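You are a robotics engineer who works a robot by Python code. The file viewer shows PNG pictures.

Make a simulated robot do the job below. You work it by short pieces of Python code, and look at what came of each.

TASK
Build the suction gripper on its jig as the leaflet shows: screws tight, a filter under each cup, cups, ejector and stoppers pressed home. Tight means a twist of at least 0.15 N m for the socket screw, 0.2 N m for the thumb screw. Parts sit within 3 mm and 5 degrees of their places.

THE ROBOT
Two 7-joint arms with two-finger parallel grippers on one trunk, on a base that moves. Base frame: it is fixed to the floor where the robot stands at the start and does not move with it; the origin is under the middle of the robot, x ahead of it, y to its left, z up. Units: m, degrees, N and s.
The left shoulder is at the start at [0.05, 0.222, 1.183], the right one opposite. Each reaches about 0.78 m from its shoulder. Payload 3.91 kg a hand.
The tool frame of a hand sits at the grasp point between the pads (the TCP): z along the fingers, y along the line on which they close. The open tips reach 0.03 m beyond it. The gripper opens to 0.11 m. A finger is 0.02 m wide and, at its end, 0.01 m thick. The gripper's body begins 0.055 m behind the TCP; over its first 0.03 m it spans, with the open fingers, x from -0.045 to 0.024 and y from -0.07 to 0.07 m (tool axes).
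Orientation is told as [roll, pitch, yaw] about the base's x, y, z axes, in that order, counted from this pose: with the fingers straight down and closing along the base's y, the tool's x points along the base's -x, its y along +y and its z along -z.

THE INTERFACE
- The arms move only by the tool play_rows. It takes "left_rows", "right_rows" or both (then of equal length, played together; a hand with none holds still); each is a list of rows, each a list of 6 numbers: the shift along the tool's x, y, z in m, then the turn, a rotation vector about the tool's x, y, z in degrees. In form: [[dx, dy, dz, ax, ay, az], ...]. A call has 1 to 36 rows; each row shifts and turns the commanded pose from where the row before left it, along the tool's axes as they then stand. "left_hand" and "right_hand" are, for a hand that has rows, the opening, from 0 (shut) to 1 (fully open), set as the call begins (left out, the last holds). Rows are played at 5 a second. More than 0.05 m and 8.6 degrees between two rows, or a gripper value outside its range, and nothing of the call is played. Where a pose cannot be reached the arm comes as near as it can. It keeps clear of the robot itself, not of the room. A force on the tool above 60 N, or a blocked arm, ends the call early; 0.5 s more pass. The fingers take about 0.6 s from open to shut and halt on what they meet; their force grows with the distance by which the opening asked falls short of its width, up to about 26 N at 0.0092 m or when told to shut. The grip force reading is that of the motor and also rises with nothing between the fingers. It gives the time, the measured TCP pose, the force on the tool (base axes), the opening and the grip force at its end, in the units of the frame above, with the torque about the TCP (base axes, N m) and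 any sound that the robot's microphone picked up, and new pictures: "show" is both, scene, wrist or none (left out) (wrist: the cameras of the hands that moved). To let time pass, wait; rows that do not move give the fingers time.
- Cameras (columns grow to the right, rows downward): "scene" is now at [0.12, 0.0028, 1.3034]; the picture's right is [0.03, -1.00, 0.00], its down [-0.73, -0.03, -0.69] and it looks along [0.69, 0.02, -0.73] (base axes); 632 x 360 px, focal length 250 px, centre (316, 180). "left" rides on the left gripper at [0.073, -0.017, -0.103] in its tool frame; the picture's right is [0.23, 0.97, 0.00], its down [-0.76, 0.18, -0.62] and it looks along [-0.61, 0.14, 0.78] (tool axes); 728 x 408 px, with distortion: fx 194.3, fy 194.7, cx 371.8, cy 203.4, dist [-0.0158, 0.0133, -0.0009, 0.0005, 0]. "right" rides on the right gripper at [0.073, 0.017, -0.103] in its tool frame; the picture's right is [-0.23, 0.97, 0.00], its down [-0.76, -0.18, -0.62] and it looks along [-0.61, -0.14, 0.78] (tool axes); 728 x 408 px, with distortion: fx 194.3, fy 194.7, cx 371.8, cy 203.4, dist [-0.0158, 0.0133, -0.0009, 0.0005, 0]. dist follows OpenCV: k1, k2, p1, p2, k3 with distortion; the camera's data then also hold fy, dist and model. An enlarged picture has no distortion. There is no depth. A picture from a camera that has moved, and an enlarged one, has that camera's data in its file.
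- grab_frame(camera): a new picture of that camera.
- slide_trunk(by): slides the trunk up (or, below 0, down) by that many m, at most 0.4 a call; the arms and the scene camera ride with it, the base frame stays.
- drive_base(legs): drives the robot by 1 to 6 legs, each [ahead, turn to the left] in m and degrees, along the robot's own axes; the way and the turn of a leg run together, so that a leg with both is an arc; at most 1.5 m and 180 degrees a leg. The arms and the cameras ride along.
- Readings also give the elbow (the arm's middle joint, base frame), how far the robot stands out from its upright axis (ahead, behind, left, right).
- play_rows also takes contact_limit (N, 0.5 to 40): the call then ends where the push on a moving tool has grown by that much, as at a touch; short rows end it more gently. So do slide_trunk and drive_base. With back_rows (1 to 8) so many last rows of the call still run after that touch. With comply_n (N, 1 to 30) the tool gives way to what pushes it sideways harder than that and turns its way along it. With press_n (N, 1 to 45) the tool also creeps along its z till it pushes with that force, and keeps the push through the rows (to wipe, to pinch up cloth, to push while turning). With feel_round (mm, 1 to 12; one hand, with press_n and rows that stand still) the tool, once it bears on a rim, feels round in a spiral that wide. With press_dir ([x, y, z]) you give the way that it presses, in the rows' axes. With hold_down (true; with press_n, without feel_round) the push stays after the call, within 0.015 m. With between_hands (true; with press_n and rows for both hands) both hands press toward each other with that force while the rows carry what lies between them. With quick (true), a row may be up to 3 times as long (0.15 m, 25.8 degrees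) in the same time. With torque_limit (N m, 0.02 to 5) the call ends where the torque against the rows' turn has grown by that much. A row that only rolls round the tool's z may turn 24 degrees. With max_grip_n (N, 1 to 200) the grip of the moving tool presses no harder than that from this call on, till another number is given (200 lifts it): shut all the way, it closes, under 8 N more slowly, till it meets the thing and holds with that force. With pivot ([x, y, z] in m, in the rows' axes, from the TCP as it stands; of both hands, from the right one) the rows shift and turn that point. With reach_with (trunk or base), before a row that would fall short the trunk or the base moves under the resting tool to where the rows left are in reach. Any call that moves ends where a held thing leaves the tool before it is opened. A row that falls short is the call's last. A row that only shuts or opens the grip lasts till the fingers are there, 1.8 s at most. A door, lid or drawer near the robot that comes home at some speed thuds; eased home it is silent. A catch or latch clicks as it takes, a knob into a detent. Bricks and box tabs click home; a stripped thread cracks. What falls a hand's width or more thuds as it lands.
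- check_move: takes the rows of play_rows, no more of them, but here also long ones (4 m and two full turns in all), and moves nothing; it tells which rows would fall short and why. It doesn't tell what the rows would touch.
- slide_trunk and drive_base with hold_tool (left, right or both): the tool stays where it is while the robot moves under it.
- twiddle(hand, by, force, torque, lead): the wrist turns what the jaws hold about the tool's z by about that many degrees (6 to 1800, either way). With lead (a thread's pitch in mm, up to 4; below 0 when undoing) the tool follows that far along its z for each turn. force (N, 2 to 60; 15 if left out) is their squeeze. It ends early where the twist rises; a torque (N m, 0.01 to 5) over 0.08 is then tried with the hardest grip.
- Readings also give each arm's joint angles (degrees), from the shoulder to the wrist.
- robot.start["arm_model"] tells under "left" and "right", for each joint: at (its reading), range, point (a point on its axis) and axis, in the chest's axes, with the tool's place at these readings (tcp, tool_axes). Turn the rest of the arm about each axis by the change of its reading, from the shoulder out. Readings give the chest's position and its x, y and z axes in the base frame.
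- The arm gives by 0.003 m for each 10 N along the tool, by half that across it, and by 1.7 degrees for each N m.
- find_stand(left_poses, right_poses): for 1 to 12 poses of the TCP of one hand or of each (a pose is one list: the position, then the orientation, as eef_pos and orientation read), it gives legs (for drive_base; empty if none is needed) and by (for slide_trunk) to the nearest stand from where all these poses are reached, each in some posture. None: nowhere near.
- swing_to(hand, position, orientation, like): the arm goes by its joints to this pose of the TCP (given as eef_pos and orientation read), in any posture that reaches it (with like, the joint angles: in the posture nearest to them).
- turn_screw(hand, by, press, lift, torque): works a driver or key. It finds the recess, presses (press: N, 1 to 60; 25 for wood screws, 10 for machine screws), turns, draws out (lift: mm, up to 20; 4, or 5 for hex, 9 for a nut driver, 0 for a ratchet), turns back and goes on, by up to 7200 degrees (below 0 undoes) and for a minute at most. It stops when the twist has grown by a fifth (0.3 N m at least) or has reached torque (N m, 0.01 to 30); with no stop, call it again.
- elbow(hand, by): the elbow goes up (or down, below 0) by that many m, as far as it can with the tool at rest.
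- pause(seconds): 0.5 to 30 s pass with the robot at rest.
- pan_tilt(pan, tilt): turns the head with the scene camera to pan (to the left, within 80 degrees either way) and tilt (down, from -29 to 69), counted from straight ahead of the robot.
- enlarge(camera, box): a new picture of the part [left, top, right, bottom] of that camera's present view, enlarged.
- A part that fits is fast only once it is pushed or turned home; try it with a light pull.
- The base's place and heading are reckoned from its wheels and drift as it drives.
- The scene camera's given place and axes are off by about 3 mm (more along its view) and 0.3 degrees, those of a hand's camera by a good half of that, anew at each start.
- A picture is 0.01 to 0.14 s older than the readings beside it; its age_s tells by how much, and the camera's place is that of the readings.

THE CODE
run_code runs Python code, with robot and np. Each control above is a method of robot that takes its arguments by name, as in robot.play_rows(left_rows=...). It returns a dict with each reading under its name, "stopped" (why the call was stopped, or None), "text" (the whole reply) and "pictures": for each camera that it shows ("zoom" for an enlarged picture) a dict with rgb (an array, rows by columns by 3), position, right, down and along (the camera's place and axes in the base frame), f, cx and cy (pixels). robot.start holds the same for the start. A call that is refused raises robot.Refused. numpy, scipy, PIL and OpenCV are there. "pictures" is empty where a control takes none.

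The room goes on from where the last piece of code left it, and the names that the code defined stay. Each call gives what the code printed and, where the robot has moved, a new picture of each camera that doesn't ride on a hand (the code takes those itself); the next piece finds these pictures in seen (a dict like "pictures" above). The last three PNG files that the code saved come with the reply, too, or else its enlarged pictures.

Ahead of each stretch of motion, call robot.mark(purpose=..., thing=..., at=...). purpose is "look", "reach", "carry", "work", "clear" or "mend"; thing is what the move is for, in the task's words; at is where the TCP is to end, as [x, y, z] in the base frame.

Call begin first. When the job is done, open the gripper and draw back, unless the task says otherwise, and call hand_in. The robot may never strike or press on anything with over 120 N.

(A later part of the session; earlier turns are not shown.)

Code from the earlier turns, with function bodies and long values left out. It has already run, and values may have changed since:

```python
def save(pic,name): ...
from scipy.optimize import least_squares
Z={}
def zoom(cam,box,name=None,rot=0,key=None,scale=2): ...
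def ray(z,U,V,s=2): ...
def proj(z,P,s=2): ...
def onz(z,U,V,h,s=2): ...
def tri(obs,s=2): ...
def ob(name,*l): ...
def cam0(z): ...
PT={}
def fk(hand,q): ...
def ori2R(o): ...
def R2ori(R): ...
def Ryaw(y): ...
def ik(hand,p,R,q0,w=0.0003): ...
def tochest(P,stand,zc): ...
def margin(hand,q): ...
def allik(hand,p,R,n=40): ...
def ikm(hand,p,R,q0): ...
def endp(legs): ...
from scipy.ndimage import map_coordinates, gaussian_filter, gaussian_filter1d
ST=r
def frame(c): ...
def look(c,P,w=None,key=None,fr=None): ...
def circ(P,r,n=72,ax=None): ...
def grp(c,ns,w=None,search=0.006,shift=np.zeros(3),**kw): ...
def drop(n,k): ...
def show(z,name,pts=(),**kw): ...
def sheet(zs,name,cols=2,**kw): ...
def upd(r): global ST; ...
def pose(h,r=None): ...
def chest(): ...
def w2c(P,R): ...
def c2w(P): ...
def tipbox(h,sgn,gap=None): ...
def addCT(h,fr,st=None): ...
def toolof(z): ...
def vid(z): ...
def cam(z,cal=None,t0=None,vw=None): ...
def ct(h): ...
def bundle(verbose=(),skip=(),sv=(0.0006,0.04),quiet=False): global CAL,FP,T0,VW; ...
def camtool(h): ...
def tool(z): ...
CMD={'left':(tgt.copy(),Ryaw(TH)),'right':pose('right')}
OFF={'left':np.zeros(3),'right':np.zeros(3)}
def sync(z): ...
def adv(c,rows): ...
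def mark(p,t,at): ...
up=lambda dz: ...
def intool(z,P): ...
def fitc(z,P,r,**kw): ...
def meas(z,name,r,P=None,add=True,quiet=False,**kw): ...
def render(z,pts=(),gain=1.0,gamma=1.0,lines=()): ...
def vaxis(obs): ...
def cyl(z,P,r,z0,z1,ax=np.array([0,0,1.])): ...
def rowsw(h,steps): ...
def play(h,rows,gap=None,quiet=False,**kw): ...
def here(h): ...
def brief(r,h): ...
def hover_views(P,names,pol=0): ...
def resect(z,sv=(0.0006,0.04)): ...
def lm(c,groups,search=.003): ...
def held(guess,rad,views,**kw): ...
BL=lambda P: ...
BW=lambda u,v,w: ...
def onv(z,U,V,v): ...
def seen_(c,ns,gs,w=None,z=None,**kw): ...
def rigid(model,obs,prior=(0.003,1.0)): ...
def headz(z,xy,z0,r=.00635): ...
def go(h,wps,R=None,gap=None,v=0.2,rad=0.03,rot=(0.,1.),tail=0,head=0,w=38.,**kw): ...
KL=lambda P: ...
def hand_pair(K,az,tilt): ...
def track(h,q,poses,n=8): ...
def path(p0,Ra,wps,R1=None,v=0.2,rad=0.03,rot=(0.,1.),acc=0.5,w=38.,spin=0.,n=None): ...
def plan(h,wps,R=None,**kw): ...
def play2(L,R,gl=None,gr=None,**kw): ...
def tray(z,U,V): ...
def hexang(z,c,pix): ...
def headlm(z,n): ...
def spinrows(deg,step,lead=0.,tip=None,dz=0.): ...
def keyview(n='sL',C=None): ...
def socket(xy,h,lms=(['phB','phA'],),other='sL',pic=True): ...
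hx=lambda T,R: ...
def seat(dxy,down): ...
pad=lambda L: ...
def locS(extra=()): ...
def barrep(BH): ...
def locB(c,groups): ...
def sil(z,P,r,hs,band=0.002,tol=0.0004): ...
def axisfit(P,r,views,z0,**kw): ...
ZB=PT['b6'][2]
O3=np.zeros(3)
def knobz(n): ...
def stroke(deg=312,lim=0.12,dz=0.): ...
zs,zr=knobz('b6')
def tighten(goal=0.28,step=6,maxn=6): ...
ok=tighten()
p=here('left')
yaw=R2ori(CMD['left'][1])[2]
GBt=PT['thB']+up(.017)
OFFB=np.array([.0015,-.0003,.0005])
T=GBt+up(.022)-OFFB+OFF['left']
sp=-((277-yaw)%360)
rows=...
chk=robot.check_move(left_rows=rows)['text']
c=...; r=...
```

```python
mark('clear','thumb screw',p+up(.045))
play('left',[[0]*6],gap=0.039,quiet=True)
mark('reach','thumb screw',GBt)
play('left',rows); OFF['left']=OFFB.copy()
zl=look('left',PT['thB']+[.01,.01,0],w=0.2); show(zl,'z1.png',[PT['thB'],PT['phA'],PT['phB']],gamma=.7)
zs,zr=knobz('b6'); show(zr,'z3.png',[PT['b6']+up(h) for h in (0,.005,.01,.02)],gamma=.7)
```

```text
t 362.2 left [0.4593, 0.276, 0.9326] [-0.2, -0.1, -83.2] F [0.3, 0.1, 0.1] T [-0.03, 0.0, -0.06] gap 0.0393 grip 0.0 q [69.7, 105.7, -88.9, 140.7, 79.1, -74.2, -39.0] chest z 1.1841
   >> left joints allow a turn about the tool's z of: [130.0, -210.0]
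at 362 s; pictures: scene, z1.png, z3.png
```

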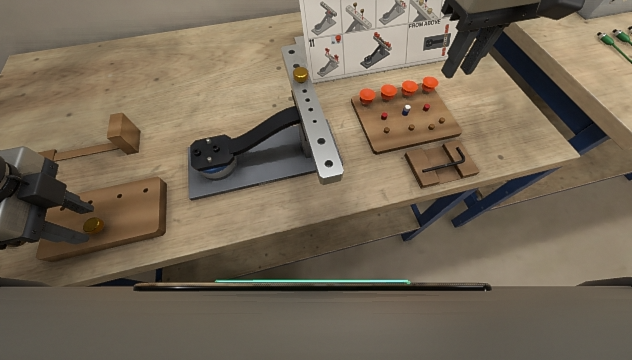

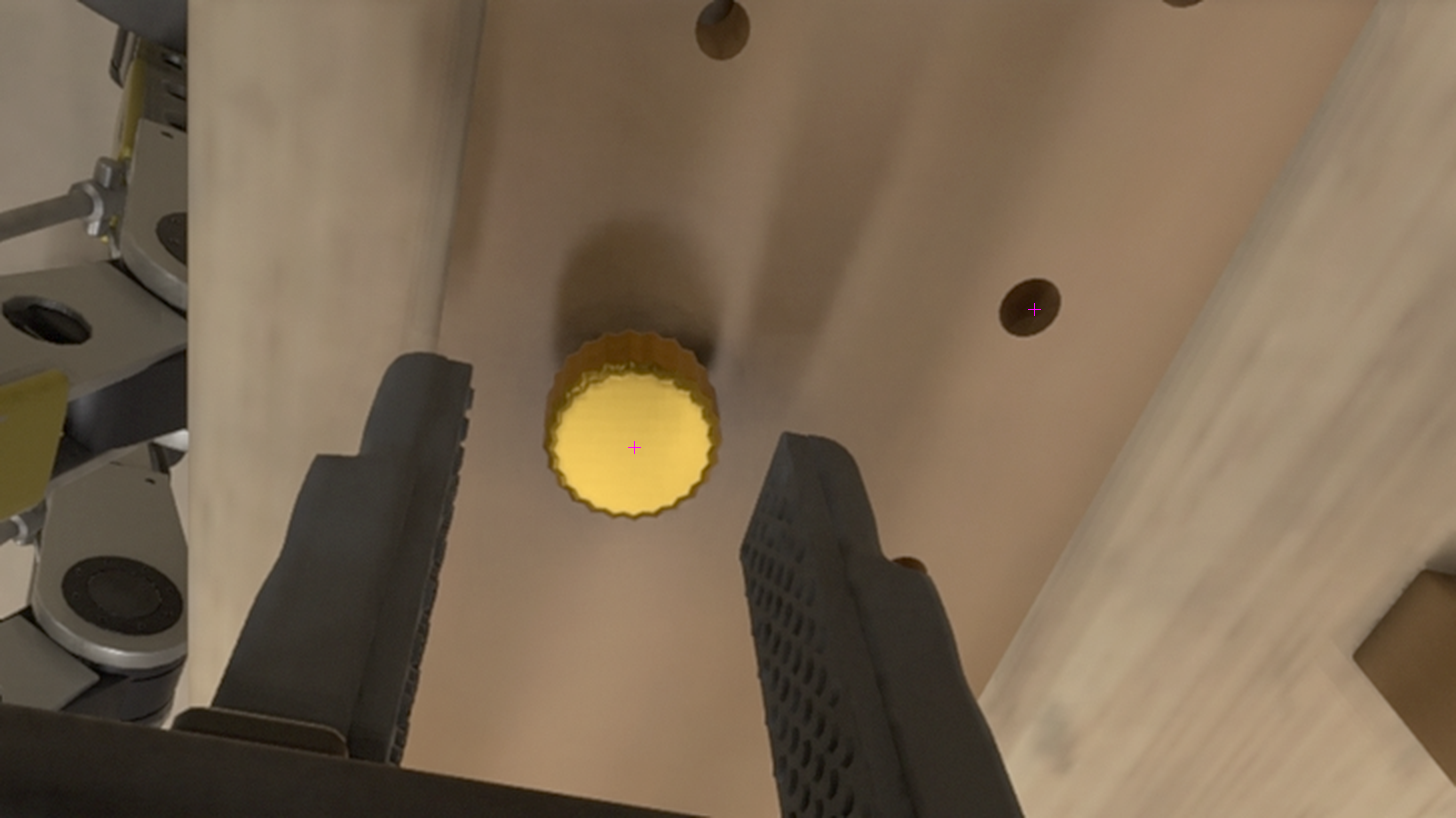

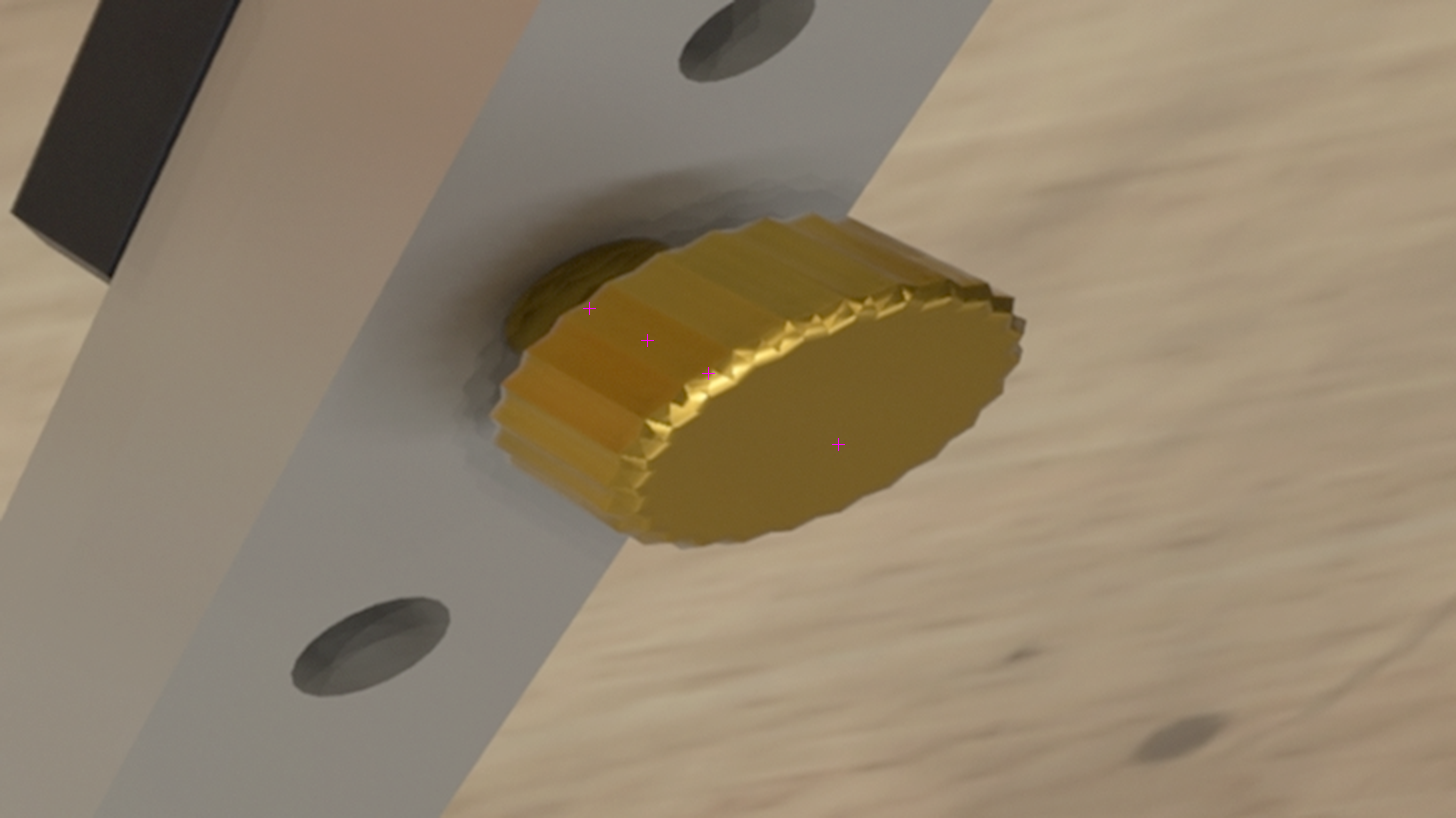

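```python
zz=lm('left',[['phB']]); sync(zz[0])
mark('reach','thumb screw',GBt)
go('left',[GBt+up(.008),GBt],v=0.08,rad=0.008)
play('left',[[0]*6],gap=0)
assert 0.022<ST['left_finger_gap']<0.025
p=here('left'); H2=PT['b2']+up(0.0606+0.009)
OFFJ=np.array([-0.001,-0.0007,0.0005]); Hc=H2+OFF['left']-OFFJ
for lift,mid in ((.05,[0.52,0.20,1.02]),(.045,[0.53,0.22,1.0]),(.042,[0.55,0.23,0.99])):
    rows=plan('left',[p+up(lift),mid,Hc+[0.0,0.06,.024],Hc+up(.02),Hc],7.,rad=[0.016,0.08,0.04,0.016],v=0.25,rot=(0.1,0.93),w=41.)
    chk=robot.check_move(left_rows=rows)['text']; print(len(rows),chk)
    if 'short' not in chk: break
c=CMD['left']
for i,r in enumerate(rows):
    c=adv(c,[r]); print(i,c[0].round(3),R2ori(c[1]).round(0))
```

```text
phB l265 d [-0.8   0.04] r 4.47 e 0.01 
resect l265 1 pts, max res 0.2 [ 0.58  0.31 -0.11]
tool [0.4594 0.2749 0.9333] [ -0.13  -0.11 -83.07] off mm [-1.22  0.76  0.19] cmd ori [ -0.   0. -83.]
t 363.3 left [0.462, 0.2737, 0.9117] [-0.1, -0.1, -82.7] F [0.4, 0.1, 0.0] T [-0.01, -0.02, 0.02] gap 0.0393 grip 0.1 q [67.2, 103.1, -91.5, 138.9, 75.1, -70.8, -36.8] chest z 1.184
   >> left joints allow a turn about the tool's z of: [130.0, -210.0]
t 363.8 left [0.462, 0.2737, 0.9117] [-0.1, -0.1, -82.7] F [-0.8, -0.7, 0.9] T [0.0, 0.0, -0.02] gap 0.0238 grip 26.3 q [67.2, 103.1, -91.6, 138.9, 75.1, -70.7, -36.8] chest z 1.184
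   >> left joints allow a turn about the tool's z of: [130.0, -210.0]
18 every row is in reach
0 [0.463 0.273 0.922] [ -0.   0. -83.]
1 [0.463 0.273 0.946] [ -0.   0. -83.]
2 [0.467 0.268 0.963] [ -0.   0. -82.]
3 [0.478 0.254 0.977] [ -0.   0. -77.]
4 [0.495 0.232 0.994] [ -0.   0. -69.]
5 [0.509 0.208 1.008] [ -0.   0. -62.]
6 [0.519 0.18  1.021] [ -0.   0. -55.]
7 [0.526 0.148 1.032] [ -0.   0. -47.]
8 [0.53  0.116 1.041] [ -0.   0. -39.]
9 [0.534 0.083 1.049] [ -0.   0. -32.]
10 [0.538 0.049 1.057] [  0.   0. -24.]
11 [0.541 0.016 1.065] [  0.   0. -16.]
12 [ 0.545 -0.017  1.073] [ 0.  0. -8.]
13 [ 0.547 -0.051  1.078] [ 0.  0. -1.]
14 [ 0.548 -0.079  1.078] [0. 0. 6.]
15 [ 0.548 -0.097  1.075] [0. 0. 7.]
16 [ 0.548 -0.103  1.063] [0. 0. 7.]
17 [ 0.548 -0.103  1.056] [0. 0. 7.]
at 364 s; pictures: scene, 721_zoom.png
```

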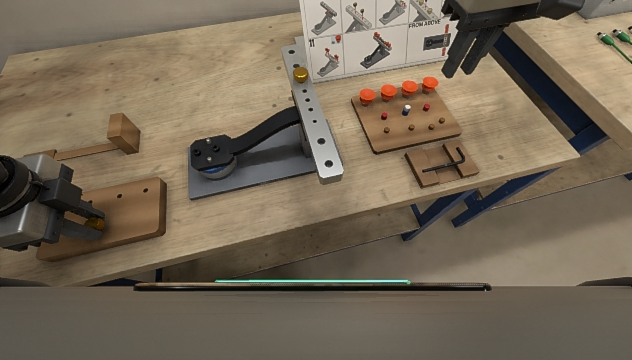

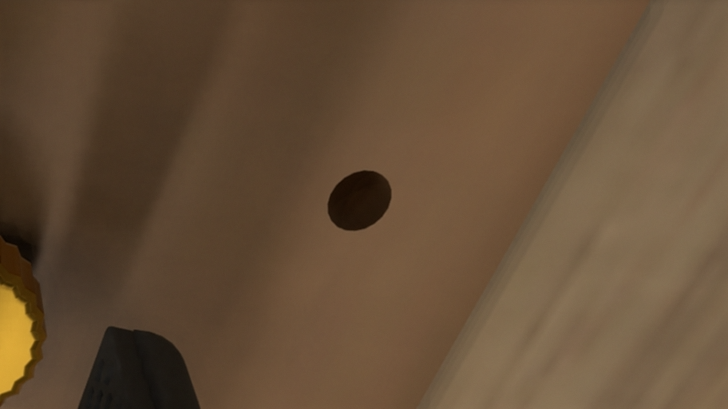

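```python
mark('carry','thumb screw',H2)
play('left',rows+[[0]*6]); OFF['left']=OFFJ.copy()
z=locB('left',[['b1'],['cup1','cup2']]); sync(z)
locB('scene',[['b0'],['b1','b2'],['cup1','cup2']])
z=locB('right',[['b2','b3'],['b4','b5'],['b7'],['cup1']])
P=PT['b2']
zl=look('left',P+up(.02),w=0.14); zs=look('scene',P+up(.02)); zr=look('right',P+up(.015))
x=axisfit(P,0.0028,[(zs,ZB+np.array([.013,.017,.021,.025])),(zr,ZB+np.array([.013,.017,.021,.025]))],ZB+0.009)
pts=[P+up(h) for h in (0,.01,.02,.03)]
show(zl,'z1.png',pts,gamma=.7);show(zs,'z2.png',pts,gamma=.7); show(zr,'z3.png',pts,gamma=.7)
```

```text
t 367.9 left [0.5481, -0.1039, 1.0555] [0.2, 0.0, 7.0] F [-0.2, -0.1, -0.9] T [-0.01, 0.01, 0.0] gap 0.0238 grip 26.2 q [94.1, 16.2, -82.3, 104.8, 96.1, -97.5, 104.0] chest z 1.1822
   >> left joints allow a turn about the tool's z of: [270.0, -70.0]
b1 l266 d [-0.75 -0.32] r 6.10 e 0.02 
cup1 l267 d [-1.04  0.24] r 17.42 e 0.04 
cup2 l267 d [-0.94  0.3 ] r 17.43 e 0.04 
resect l267 3 pts, max res 0.5 [ 0.01  0.85 -0.06]
tool [ 0.5483 -0.1036  1.0556] [-0.01  0.12  7.23] off mm [ 0.3  -0.32 -0.49] cmd ori [0. 0. 7.]
b0 s268 d [ 0.26 -0.13] r 6.08 e 0.03 
b1 s269 d [ 0.34 -0.13] r 6.10 e 0.02 
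b2 s269 d [ 0.29 -0.14] r 3.29 e 0.02 
cup1 s270 d [ 0.03 -0.03] r 17.43 e 0.06 
cup2 s270 d [ 0.01 -0.04] r 17.43 e 0.06 
resect s270 5 pts, max res 0.5 [-0.11  0.35 -0.19]
b2 r271 d [-0.57 -1.34] r 3.32 e 0.02 
b3 r271 d [-0.71 -1.38] r 4.10 e 0.02 
b4 r272 d [-0.88 -1.5 ] r 4.08 e 0.02 
b5 r272 d [-1.04 -1.53] r 4.06 e 0.03 
b7 r273 d [-1.67 -1.74] r 6.02 e 0.03 
cup1 r274 d [-1.7  -0.08] r 17.35 e 0.04 
resect r274 6 pts, max res 1.6 [-0.32  1.   -0.93]
s276 n [0.12 0.99] off [np.float64(0.2), np.float64(0.15), np.float64(0.23), np.float64(0.32)] hw [np.float64(2.84), np.float64(2.82), np.float64(2.68), np.float64(2.81)]
r277 n [-0.99  0.17] off [np.float64(-0.52), np.float64(-0.51), np.float64(-0.42), np.float64(-0.16)] hw [np.float64(2.92), np.float64(2.94), np.float64(3.03), np.float64(3.11)]
axis at z0: off mm [0.66 0.05] tilt deg [-1.21  0.67] res [-0.03  0.05  0.02 -0.04 -0.02  0.05  0.05 -0.11]
at 368 s; pictures: scene, z1.png, z2.png, z3.png
```

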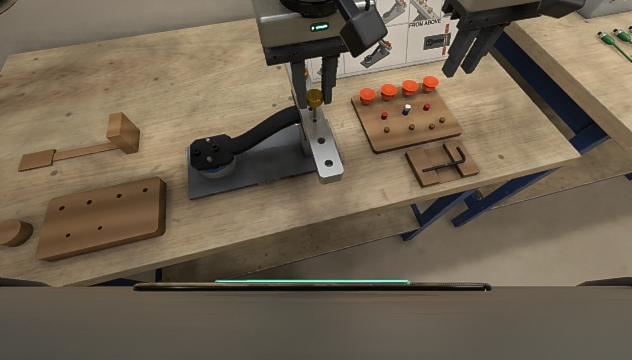

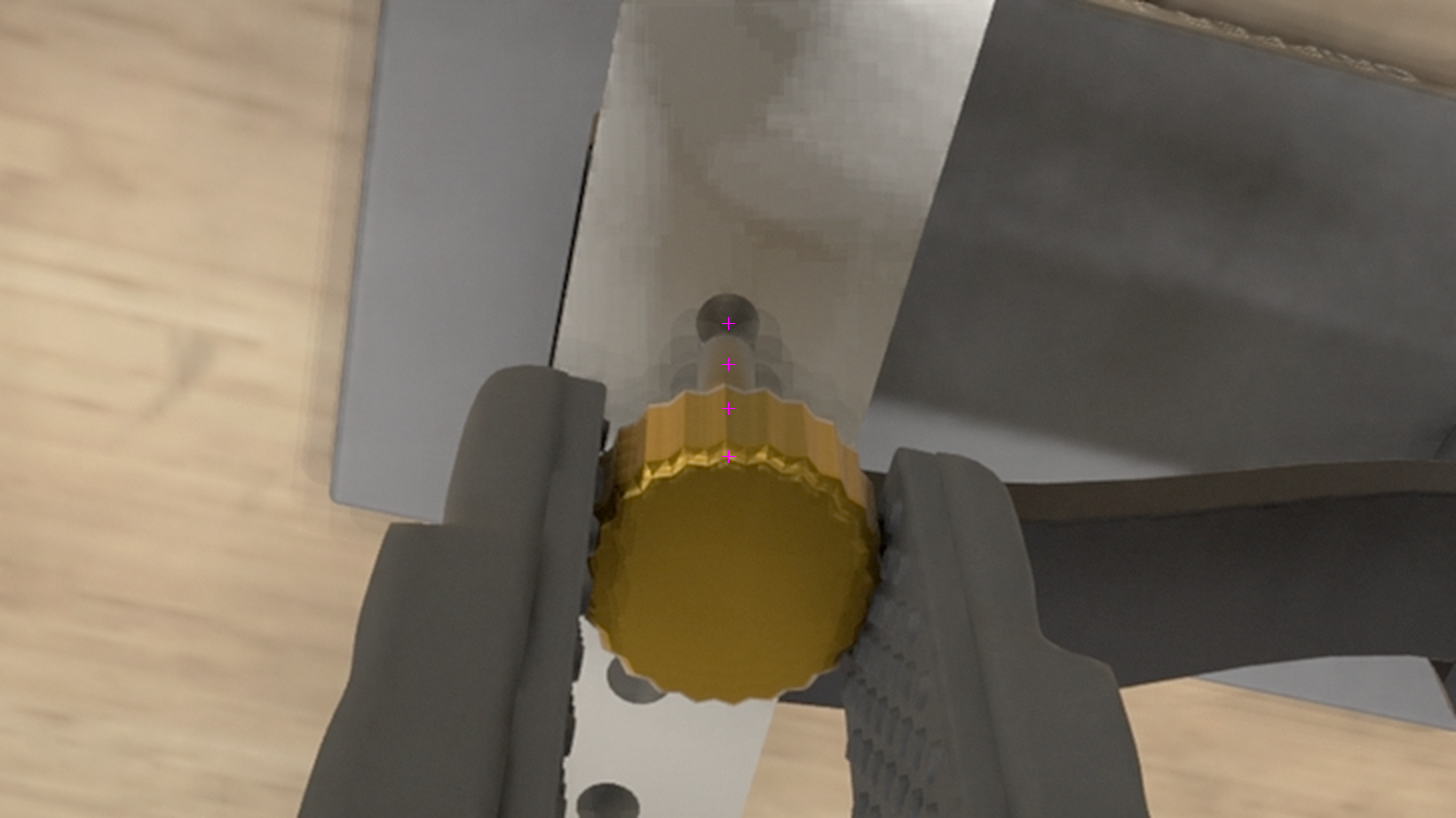

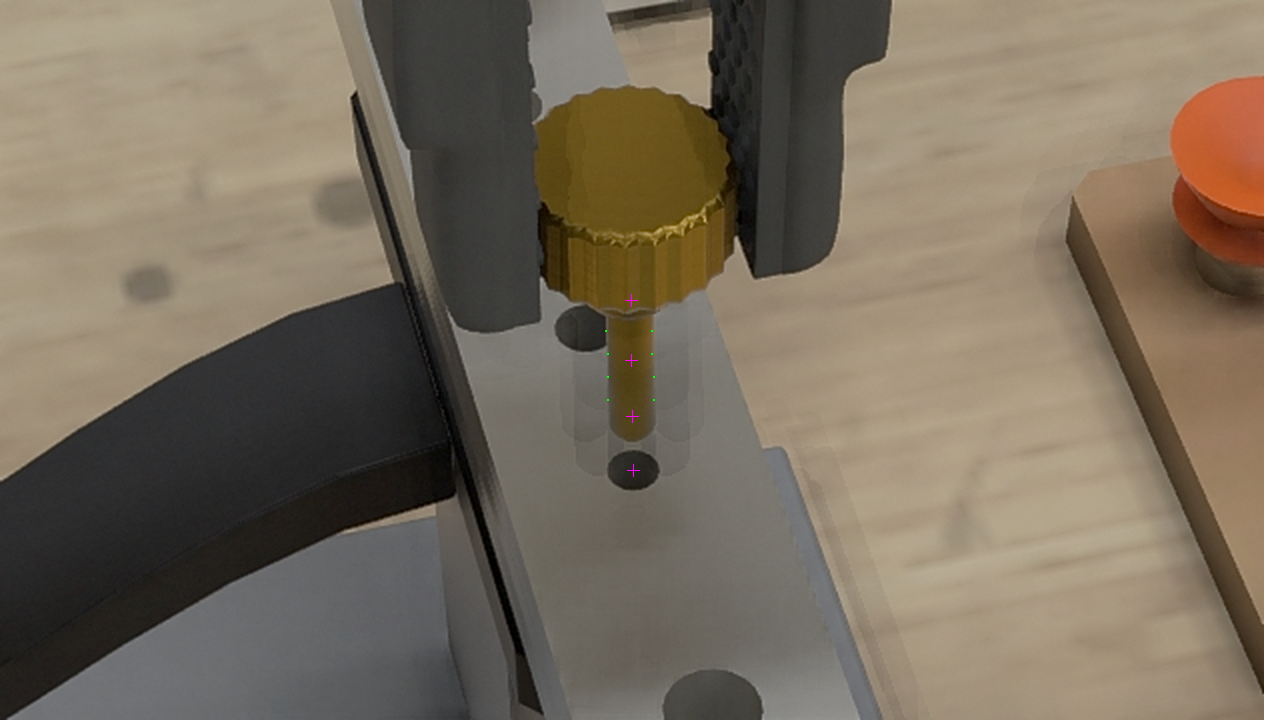

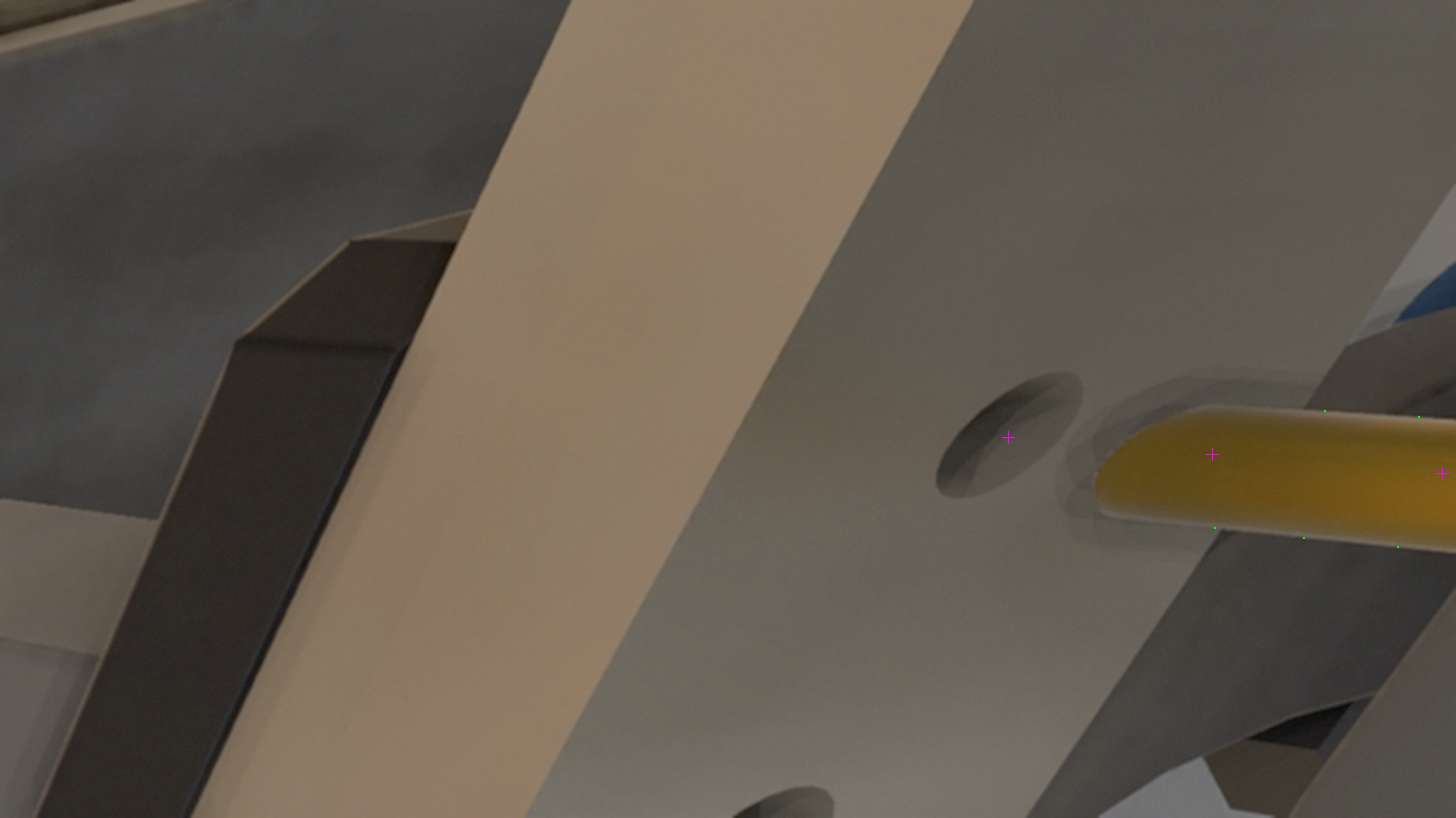

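```python
c1=np.array([-.00055,-.0001,0])
steps=[c1+up(-.003),up(-.003),up(-.003),up(-.004),up(-.004),up(-.004),up(-.004),up(-.003),up(-.002),up(-.002),up(-.002)]
p0=here('left')
mark('carry','thumb screw',p0+c1+up(-.030))
r=play('left',rowsw('left',steps),contact_limit=4)
print(here('left'),here('left')-p0)
assert r['stopped'] and -0.032<(here('left')-p0)[2]<-0.028
mark('work','thumb screw',here('left')+up(-.004))
r=play('left',spinrows(260,20,tip=O3),press_n=3,torque_limit=0.15)
zs,zr=knobz('b2'); show(zs,'z2.png',[PT['b2']+up(h) for h in (0,.01,.02)],gamma=.7)
```

```text
t 370.6 left [0.5467, -0.1034, 1.0275] [0.2, 0.0, 7.0] F [0.2, 0.1, 0.2] T [0.03, 0.0, -0.01] gap 0.0238 grip 26.2 q [91.2, 16.5, -84.7, 105.8, 92.7, -95.3, 104.2] chest z 1.1822
   >> left joints allow a turn about the tool's z of: [270.0, -70.0] | stopped in row 11 (left hand): the force on the tool changed by as much as was asked; the commanded pose now lies on the row's line, as far along as the tool got
[ 0.5477 -0.1037  1.0275] [-0.0005 -0.0001 -0.0281]
t 373.6 left [0.5466, -0.1019, 1.0251] [0.3, -0.2, 107.0] F [-1.5, 2.9, 0.7] T [-0.03, 0.02, -0.01] gap 0.0238 grip 26.5 q [86.5, 16.0, -80.0, 105.8, 89.5, -99.6, -155.8] chest z 1.1822
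   >> left joints allow a turn about the tool's z of: [10.0, -330.0]
at 374 s; pictures: scene, z2.png
```

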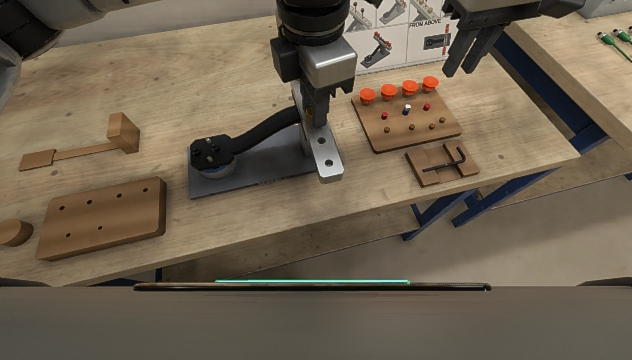

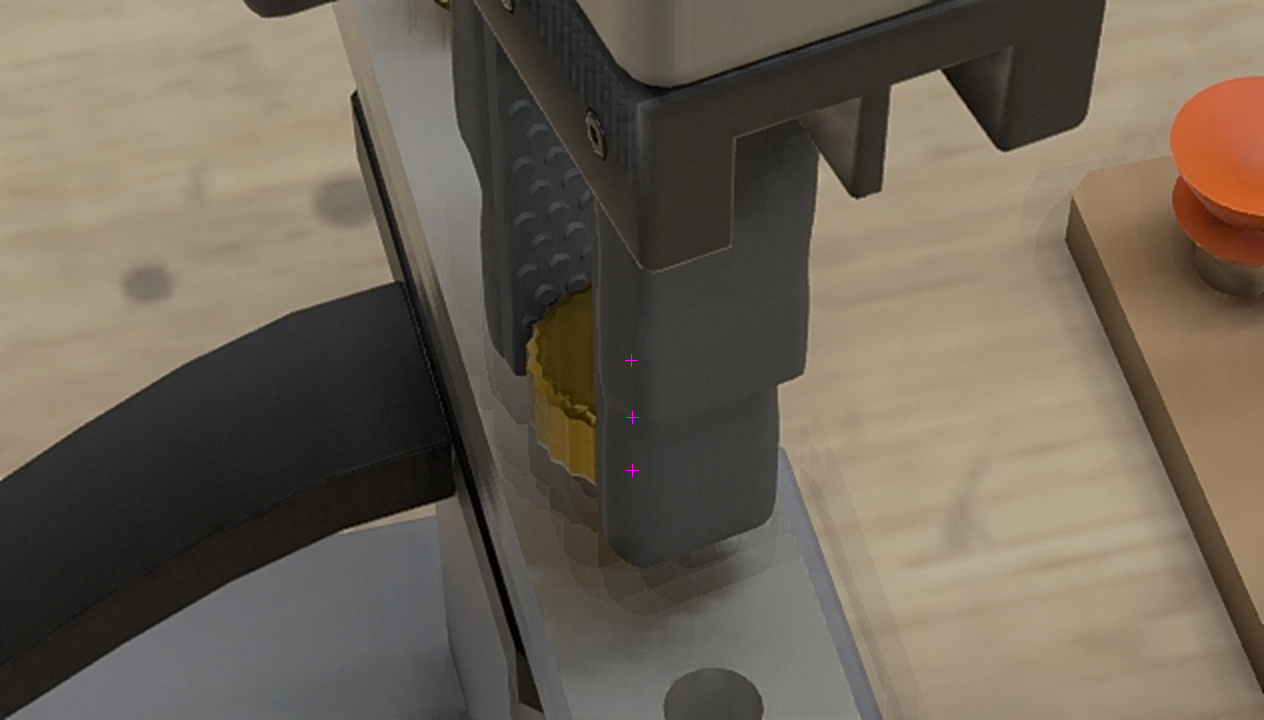

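```python
for i in range(3):
    r=stroke(deg=316,dz=0.0003)
    if r['stopped'] or abs(r['left_ft_torque'][2])>0.12: break
print(here('left'))
zs,zr=knobz('b2'); show(zs,'z2.png',[PT['b2']+up(h) for h in (0,.01,.02)],gamma=.7)
```

```text
t 381.6 left [0.5453, -0.1037, 1.0245] [0.1, 0.1, 106.6] F [-2.8, 1.7, 2.9] T [0.05, 0.03, 0.01] gap 0.0229 grip 26.0 q [86.2, 16.2, -80.6, 106.1, 88.8, -98.8, -156.2] chest z 1.1874
   >> left joints allow a turn about the tool's z of: [10.0, -330.0]
  F after regrip [-2.5, 1.5, -0.5]
t 389.7 left [0.546, -0.1027, 1.0236] [-0.1, -0.1, 106.9] F [-3.6, 0.3, -0.7] T [0.01, -0.01, 0.03] gap 0.0238 grip 26.1 q [86.2, 16.2, -80.8, 106.2, 88.6, -98.8, -155.9] chest z 1.1856
   >> left joints allow a turn about the tool's z of: [10.0, -330.0]
  F after regrip [-0.5, 0.9, 0.3]
t 397.7 left [0.5473, -0.103, 1.0209] [0.1, 0.2, 107.0] F [-1.0, 0.7, 3.2] T [0.03, -0.01, 0.01] gap 0.0231 grip 25.5 q [85.7, 16.2, -81.1, 106.2, 88.1, -98.4, -155.8] chest z 1.1877
   >> left joints allow a turn about the tool's z of: [10.0, -330.0]
  F after regrip [-1.4, 1.1, 0.1]
[ 0.5477 -0.1037  1.0234]
at 398 s; pictures: scene, z2.png
```

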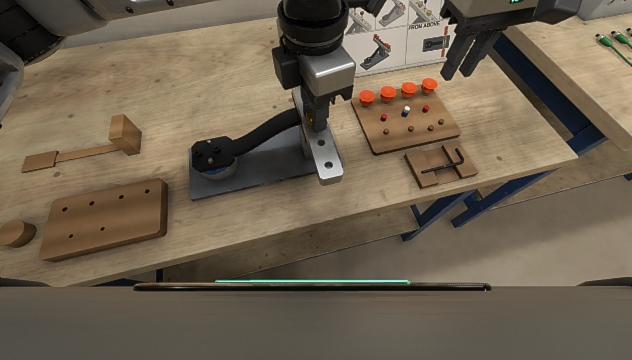

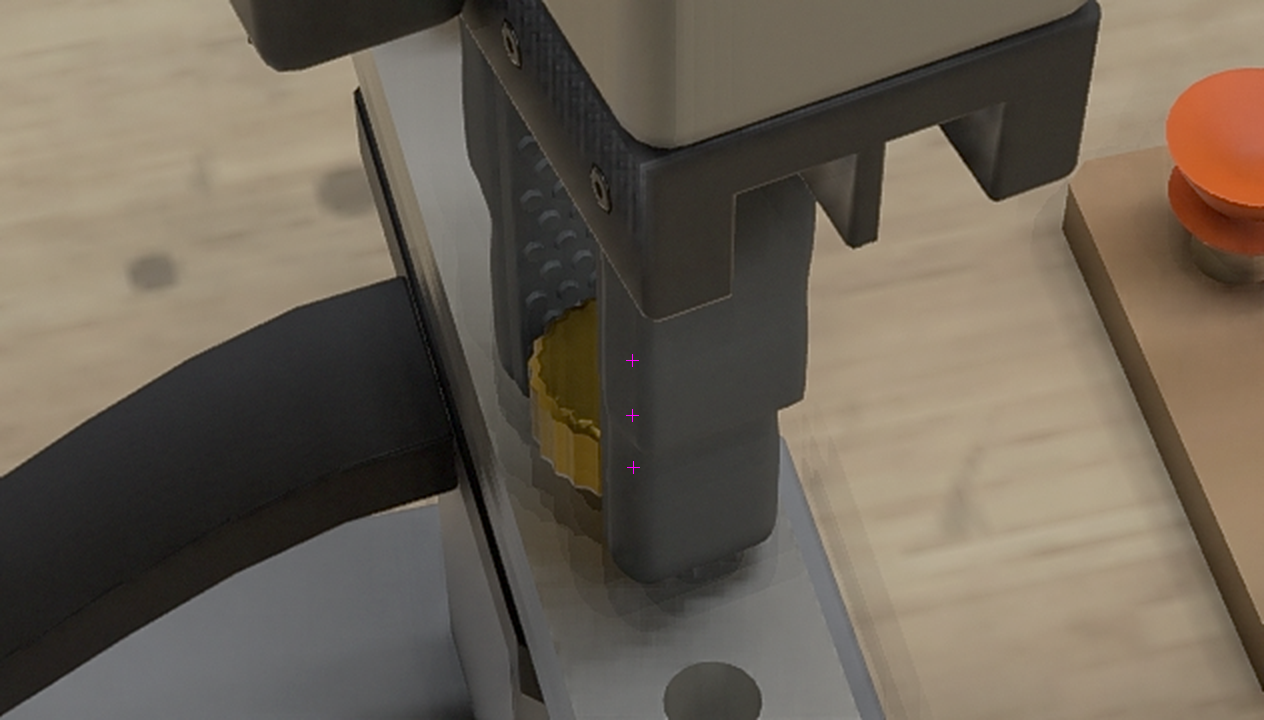

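```python
play('left',[[0]*6]*2+spinrows(-314,24,tip=O3,dz=-0.0015),gap=0.034,quiet=True)
play('left',[[0]*6],gap=0,quiet=True)
r=play('left',spinrows(200,20,lead=.001,tip=O3)+spinrows(110,10,lead=.001,tip=O3),torque_limit=0.14)
if r['stopped']: print(tighten(goal=0.29,maxn=8))
```

```text
CMD reset
t 406.0 left [0.5477, -0.103, 1.0214] [0.2, -0.1, 166.9] F [0.1, -0.9, 0.0] T [0.01, -0.02, -0.08] gap 0.0234 grip 26.2 q [85.7, 16.3, -81.7, 106.0, 88.0, -97.8, -96.2] chest z 1.1908
   >> left joints allow a turn about the tool's z of: [70.0, -270.0] | stopped in row 17 (left hand): the torque grew by the amount asked; the commanded pose is now the measured one
406.9 yaw 161.3 T [0.02, -0.05, 0.1] F [1.7, -0.4, 1.5] gap 0.0234 []
407.8 yaw 155.0 T [-0.04, 0.0, 0.14] F [0.3, 0.8, -0.3] gap 0.0233 []
408.7 yaw 149.3 T [0.05, 0.01, 0.23] F [-0.3, -3.2, 0.5] gap 0.0233 []
409.6 yaw 143.6 T [0.06, -0.02, 0.29] F [-0.4, -3.3, -0.4] gap 0.0233 []
True
at 410 s; pictures: scene
```

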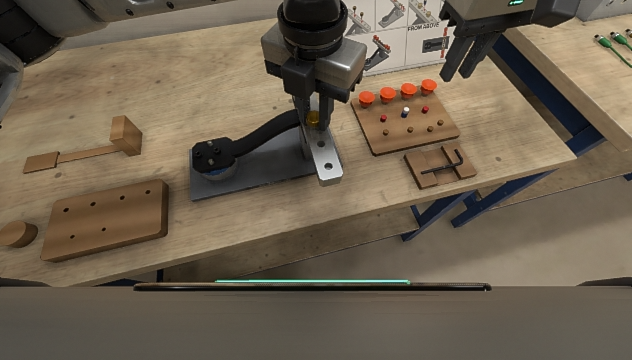

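```python
fr=frame('scene')
z1=look('scene',(PT['flt1']+PT['stp2'])/2+[0.02,0,0],w=0.24,fr=fr); show(z1,'z1.png',[PT[n] for n in 'flt1 flt2 flt3 flt4 stp1 stp2 ej'.split()],gamma=.8)
z2=look('right',(PT['flt1']+PT['flt4'])/2+[0.02,0,0],w=0.22); show(z2,'z2.png',[PT[n] for n in 'flt1 flt2 flt3 flt4 stp1 stp2 ej'.split()],gamma=.8)
print([k for k in Z if not k[1:].isdigit()])
```

```text
['l0_fl', 'r0_fl', 's0_fl', 'l0_b', 'r0_b', 's0_b', 'l0_c', 'r0_c', 's0_c', 'l0_a', 'r0_a', 's0_a', 'l0_k', 'r0_k', 's0_k', 's0_all', 's0_bar', 'l0_floor', 'r0_floor', 's0_sp', 's0_post']
at 410 s; pictures: z1.png, z2.png
```

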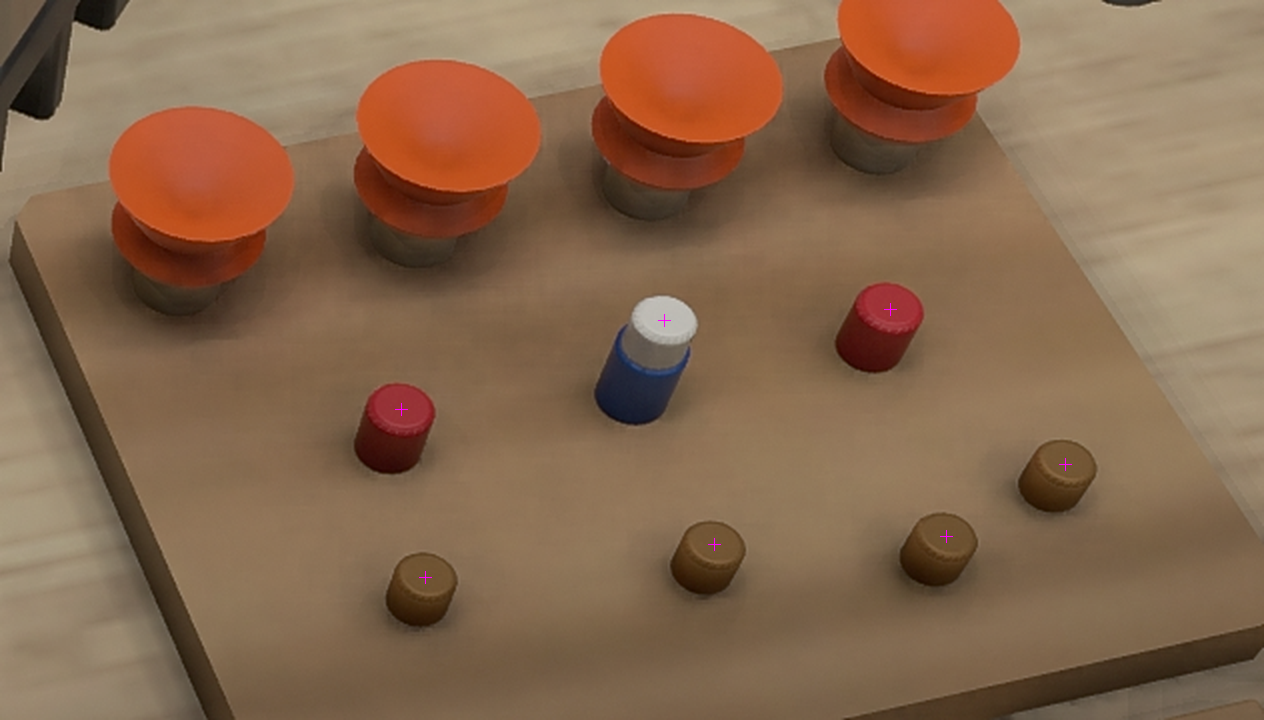

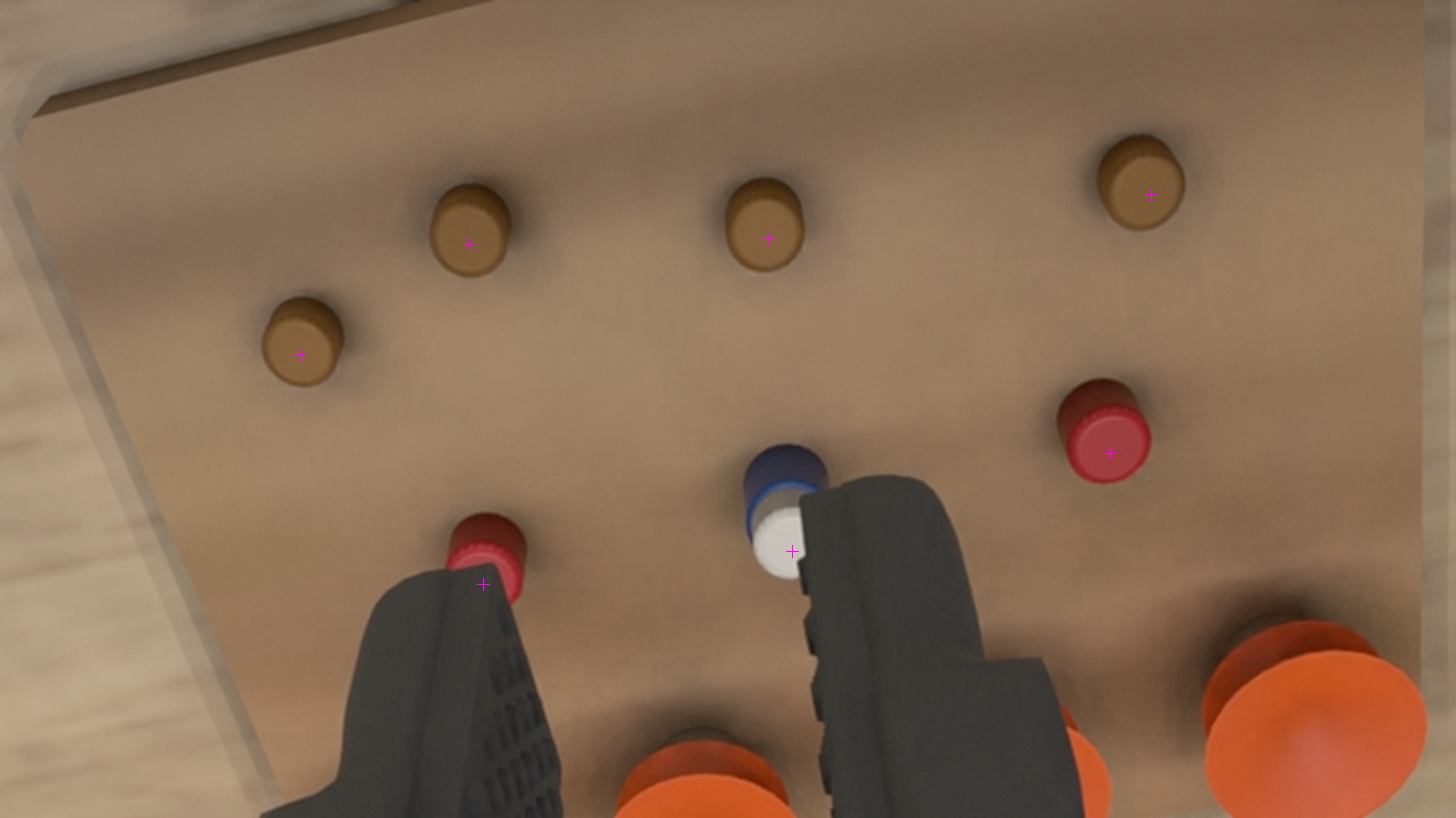

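```python
from scipy.spatial import ConvexHull
def outline(z,prof,xy,n=80):
    """2D outline (1x px) of an upright convex turned part; prof=[(r,z),...]"""
    a=np.linspace(0,2*np.pi,120,endpoint=False); X=np.concatenate([np.stack([xy[0]+r*np.cos(a),xy[1]+r*np.sin(a),np.full(120,h)],1) for r,h in prof])
    uv=proj(z,X,1); return uv[ConvexHull(uv).vertices]
def resamp(C,n):
    C=np.r_[C,C[:1]]; s=np.r_[0,np.cumsum(np.linalg.norm(np.diff(C,axis=0),axis=1))]; t=np.linspace(0,s[-1],n,endpoint=False)
    P=np.stack([np.interp(t,s,C[:,k]) for k in (0,1)],1); T=np.roll(P,-1,0)-np.roll(P,1,0); N=np.stack([T[:,1],-T[:,0]],1); N/=np.linalg.norm(N,axis=1)[:,None]
    if ((P-P.mean(0))*N).sum()<0: N=-N
    return P,N
def cylprof(r,zb,zt,f=0.0008): return [(r-f*(1-np.cos(a)),zt-f*(1-np.sin(a))) for a in (0,.5,1.05,1.571)]+[(r-f*(1-np.cos(a)),zb+f*(1-np.sin(a))) for a in (0,.5,1.05,1.571)]
def chroma(z):
    a=np.asarray(z['rgb']).astype(float)+6; L=np.log(a); m=L.mean(2)
    return [gaussian_filter(x,0.8) for x in (3*(L[...,0]-m),3*(L[...,1]-m),3*(L[...,2]-m),m)]
def cylfit(views,x0,free=(0,1,2,3,4),band=0.0016,keep=None,quiet=False,name=''):
    """x=(x,y,r,zb,zt)"""
    x=np.array(x0,float); Gs=[chroma(z) for z in views]; free=list(free)
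    for it in range(4):
        E=[]
        for vi,(z,G) in enumerate(zip(views,Gs)):
            p,R=cam(z); sc=z['f']/((np.r_[x[:2],x[4]]-p)@R[:,2]); P,N=resamp(outline(z,cylprof(*x[2:]),x[:2]),70)
            t=np.linspace(-band,band,41)*sc; U=P[:,None]+N[:,None]*t[None,:,None]-.5
            S=np.stack([map_coordinates(g,[U[...,1],U[...,0]],order=1,mode='nearest') for g in G],-1); e=np.linalg.norm(np.gradient(gaussian_filter1d(S,1,axis=1),axis=1),axis=-1)
            e*=np.exp(-(t/t[-1])**2*.7); i=e.argmax(1); Q=P+N*t[i][:,None]
            m=np.ones(len(Q),bool) if keep is None or keep[vi] is None else keep[vi](Q*2,N)
            E.append((z,Q[m],N[m],sc))
        def f(y):
            xx=x.copy(); xx[free]=y; r=[]
            for z,Q,N,sc in E:
                C=outline(z,cylprof(*xx[2:]),xx[:2]); r.append(((Q*N).sum(1)-(C@N.T).max(0))/sc*1000)
            return np.concatenate(r)
        s=least_squares(f,x[free],loss='cauchy',f_scale=0.12,x_scale=1e-3,diff_step=None); x[free]=s.x; band=max(band*.65,.0006)
    for z,Q,N,sc in E: z.setdefault('px',[]).append(np.repeat(Q*2,2,0))
    if not quiet: print(name,'xy',x[:2].round(4),'d mm',((x-x0)[:2]*1000).round(2),'r %.2f zb %.4f zt %.4f e %.2f'%(x[2]*1000,x[3],x[4],np.median(abs(s.fun))))
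    return x
locB('scene',[['b0'],['b1'],['cup1','cup2'],['cup3','cup4'],['phA','phB']])
z=locB('right',[['b3'],['b4','b5'],['b7'],['cup1'],['cup3']]); sync(z)
frs=frame('scene'); frr=frame('right'); FX={}
for n,r_,zt in (('flt1',.0055,.872),('flt2',.0055,.872),('flt3',.0055,.872),('flt4',.0055,.872),('stp1',.006,.874)):
    a=look('scene',PT[n]-up(.004),fr=frs); b=look('right',PT[n]-up(.004),fr=frr)
    FX[n]=cylfit([a,b],[*PT[n][:2],r_,.862,zt],name=n)
    if n=='flt2': show(a,'z1.png',gamma=.8)
    if n=='stp1': show(b,'z2.png',gamma=.8)
```

```text
b0 s284 d [ 0.59 -0.23] r 6.08 e 0.02 
b1 s285 d [ 0.66 -0.2 ] r 6.13 e 0.02 
cup1 s286 d [0.06 0.02] r 17.43 e 0.04 
cup2 s286 d [0.1  0.02] r 17.47 e 0.06 
cup3 s287 d [0.04 0.04] r 17.44 e 0.06 
cup4 s287 d [0.04 0.01] r 17.41 e 0.06 
phA s288 d [0.08 0.13] r 4.44 e 0.05 
phB s288 d [0.06 0.16] r 4.45 e 0.05 
resect s288 8 pts, max res 1.5 [-0.21  0.78  0.09]
b3 r289 d [-0.56 -1.56] r 4.09 e 0.02 
b4 r290 d [-0.74 -1.6 ] r 4.08 e 0.03 
b5 r290 d [-0.92 -1.63] r 4.07 e 0.02 
b7 r291 d [-1.49 -1.67] r 6.02 e 0.04 
cup1 r292 d [-1.81 -0.16] r 17.34 e 0.04 
cup3 r293 d [-1.84  0.57] r 17.34 e 0.03 
resect r293 6 pts, max res 2.2 [-0.38  1.08 -1.24]
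tool [ 0.5855 -0.3303  1.0508] [0.08 0.27 7.04] off mm [ 0.01 -1.55 -1.63] cmd ori [0. 0. 7.]
flt1 xy [ 0.6059 -0.2642] d mm [ 0.8 -0.7] r 5.67 zb 0.8623 zt 0.8704 e 0.06
flt2 xy [ 0.606  -0.3186] d mm [ 0.59 -0.74] r 5.64 zb 0.8621 zt 0.8705 e 0.06
flt3 xy [ 0.6021 -0.3615] d mm [ 0.73 -0.94] r 5.66 zb 0.8621 zt 0.8704 e 0.03
flt4 xy [ 0.6159 -0.3897] d mm [ 1.01 -1.24] r 5.65 zb 0.8621 zt 0.8704 e 0.03
stp1 xy [ 0.643  -0.2686] d mm [ 0.45 -0.17] r 6.30 zb 0.8615 zt 0.8735 e 0.06
at 410 s; pictures: z1.png, z2.png
```

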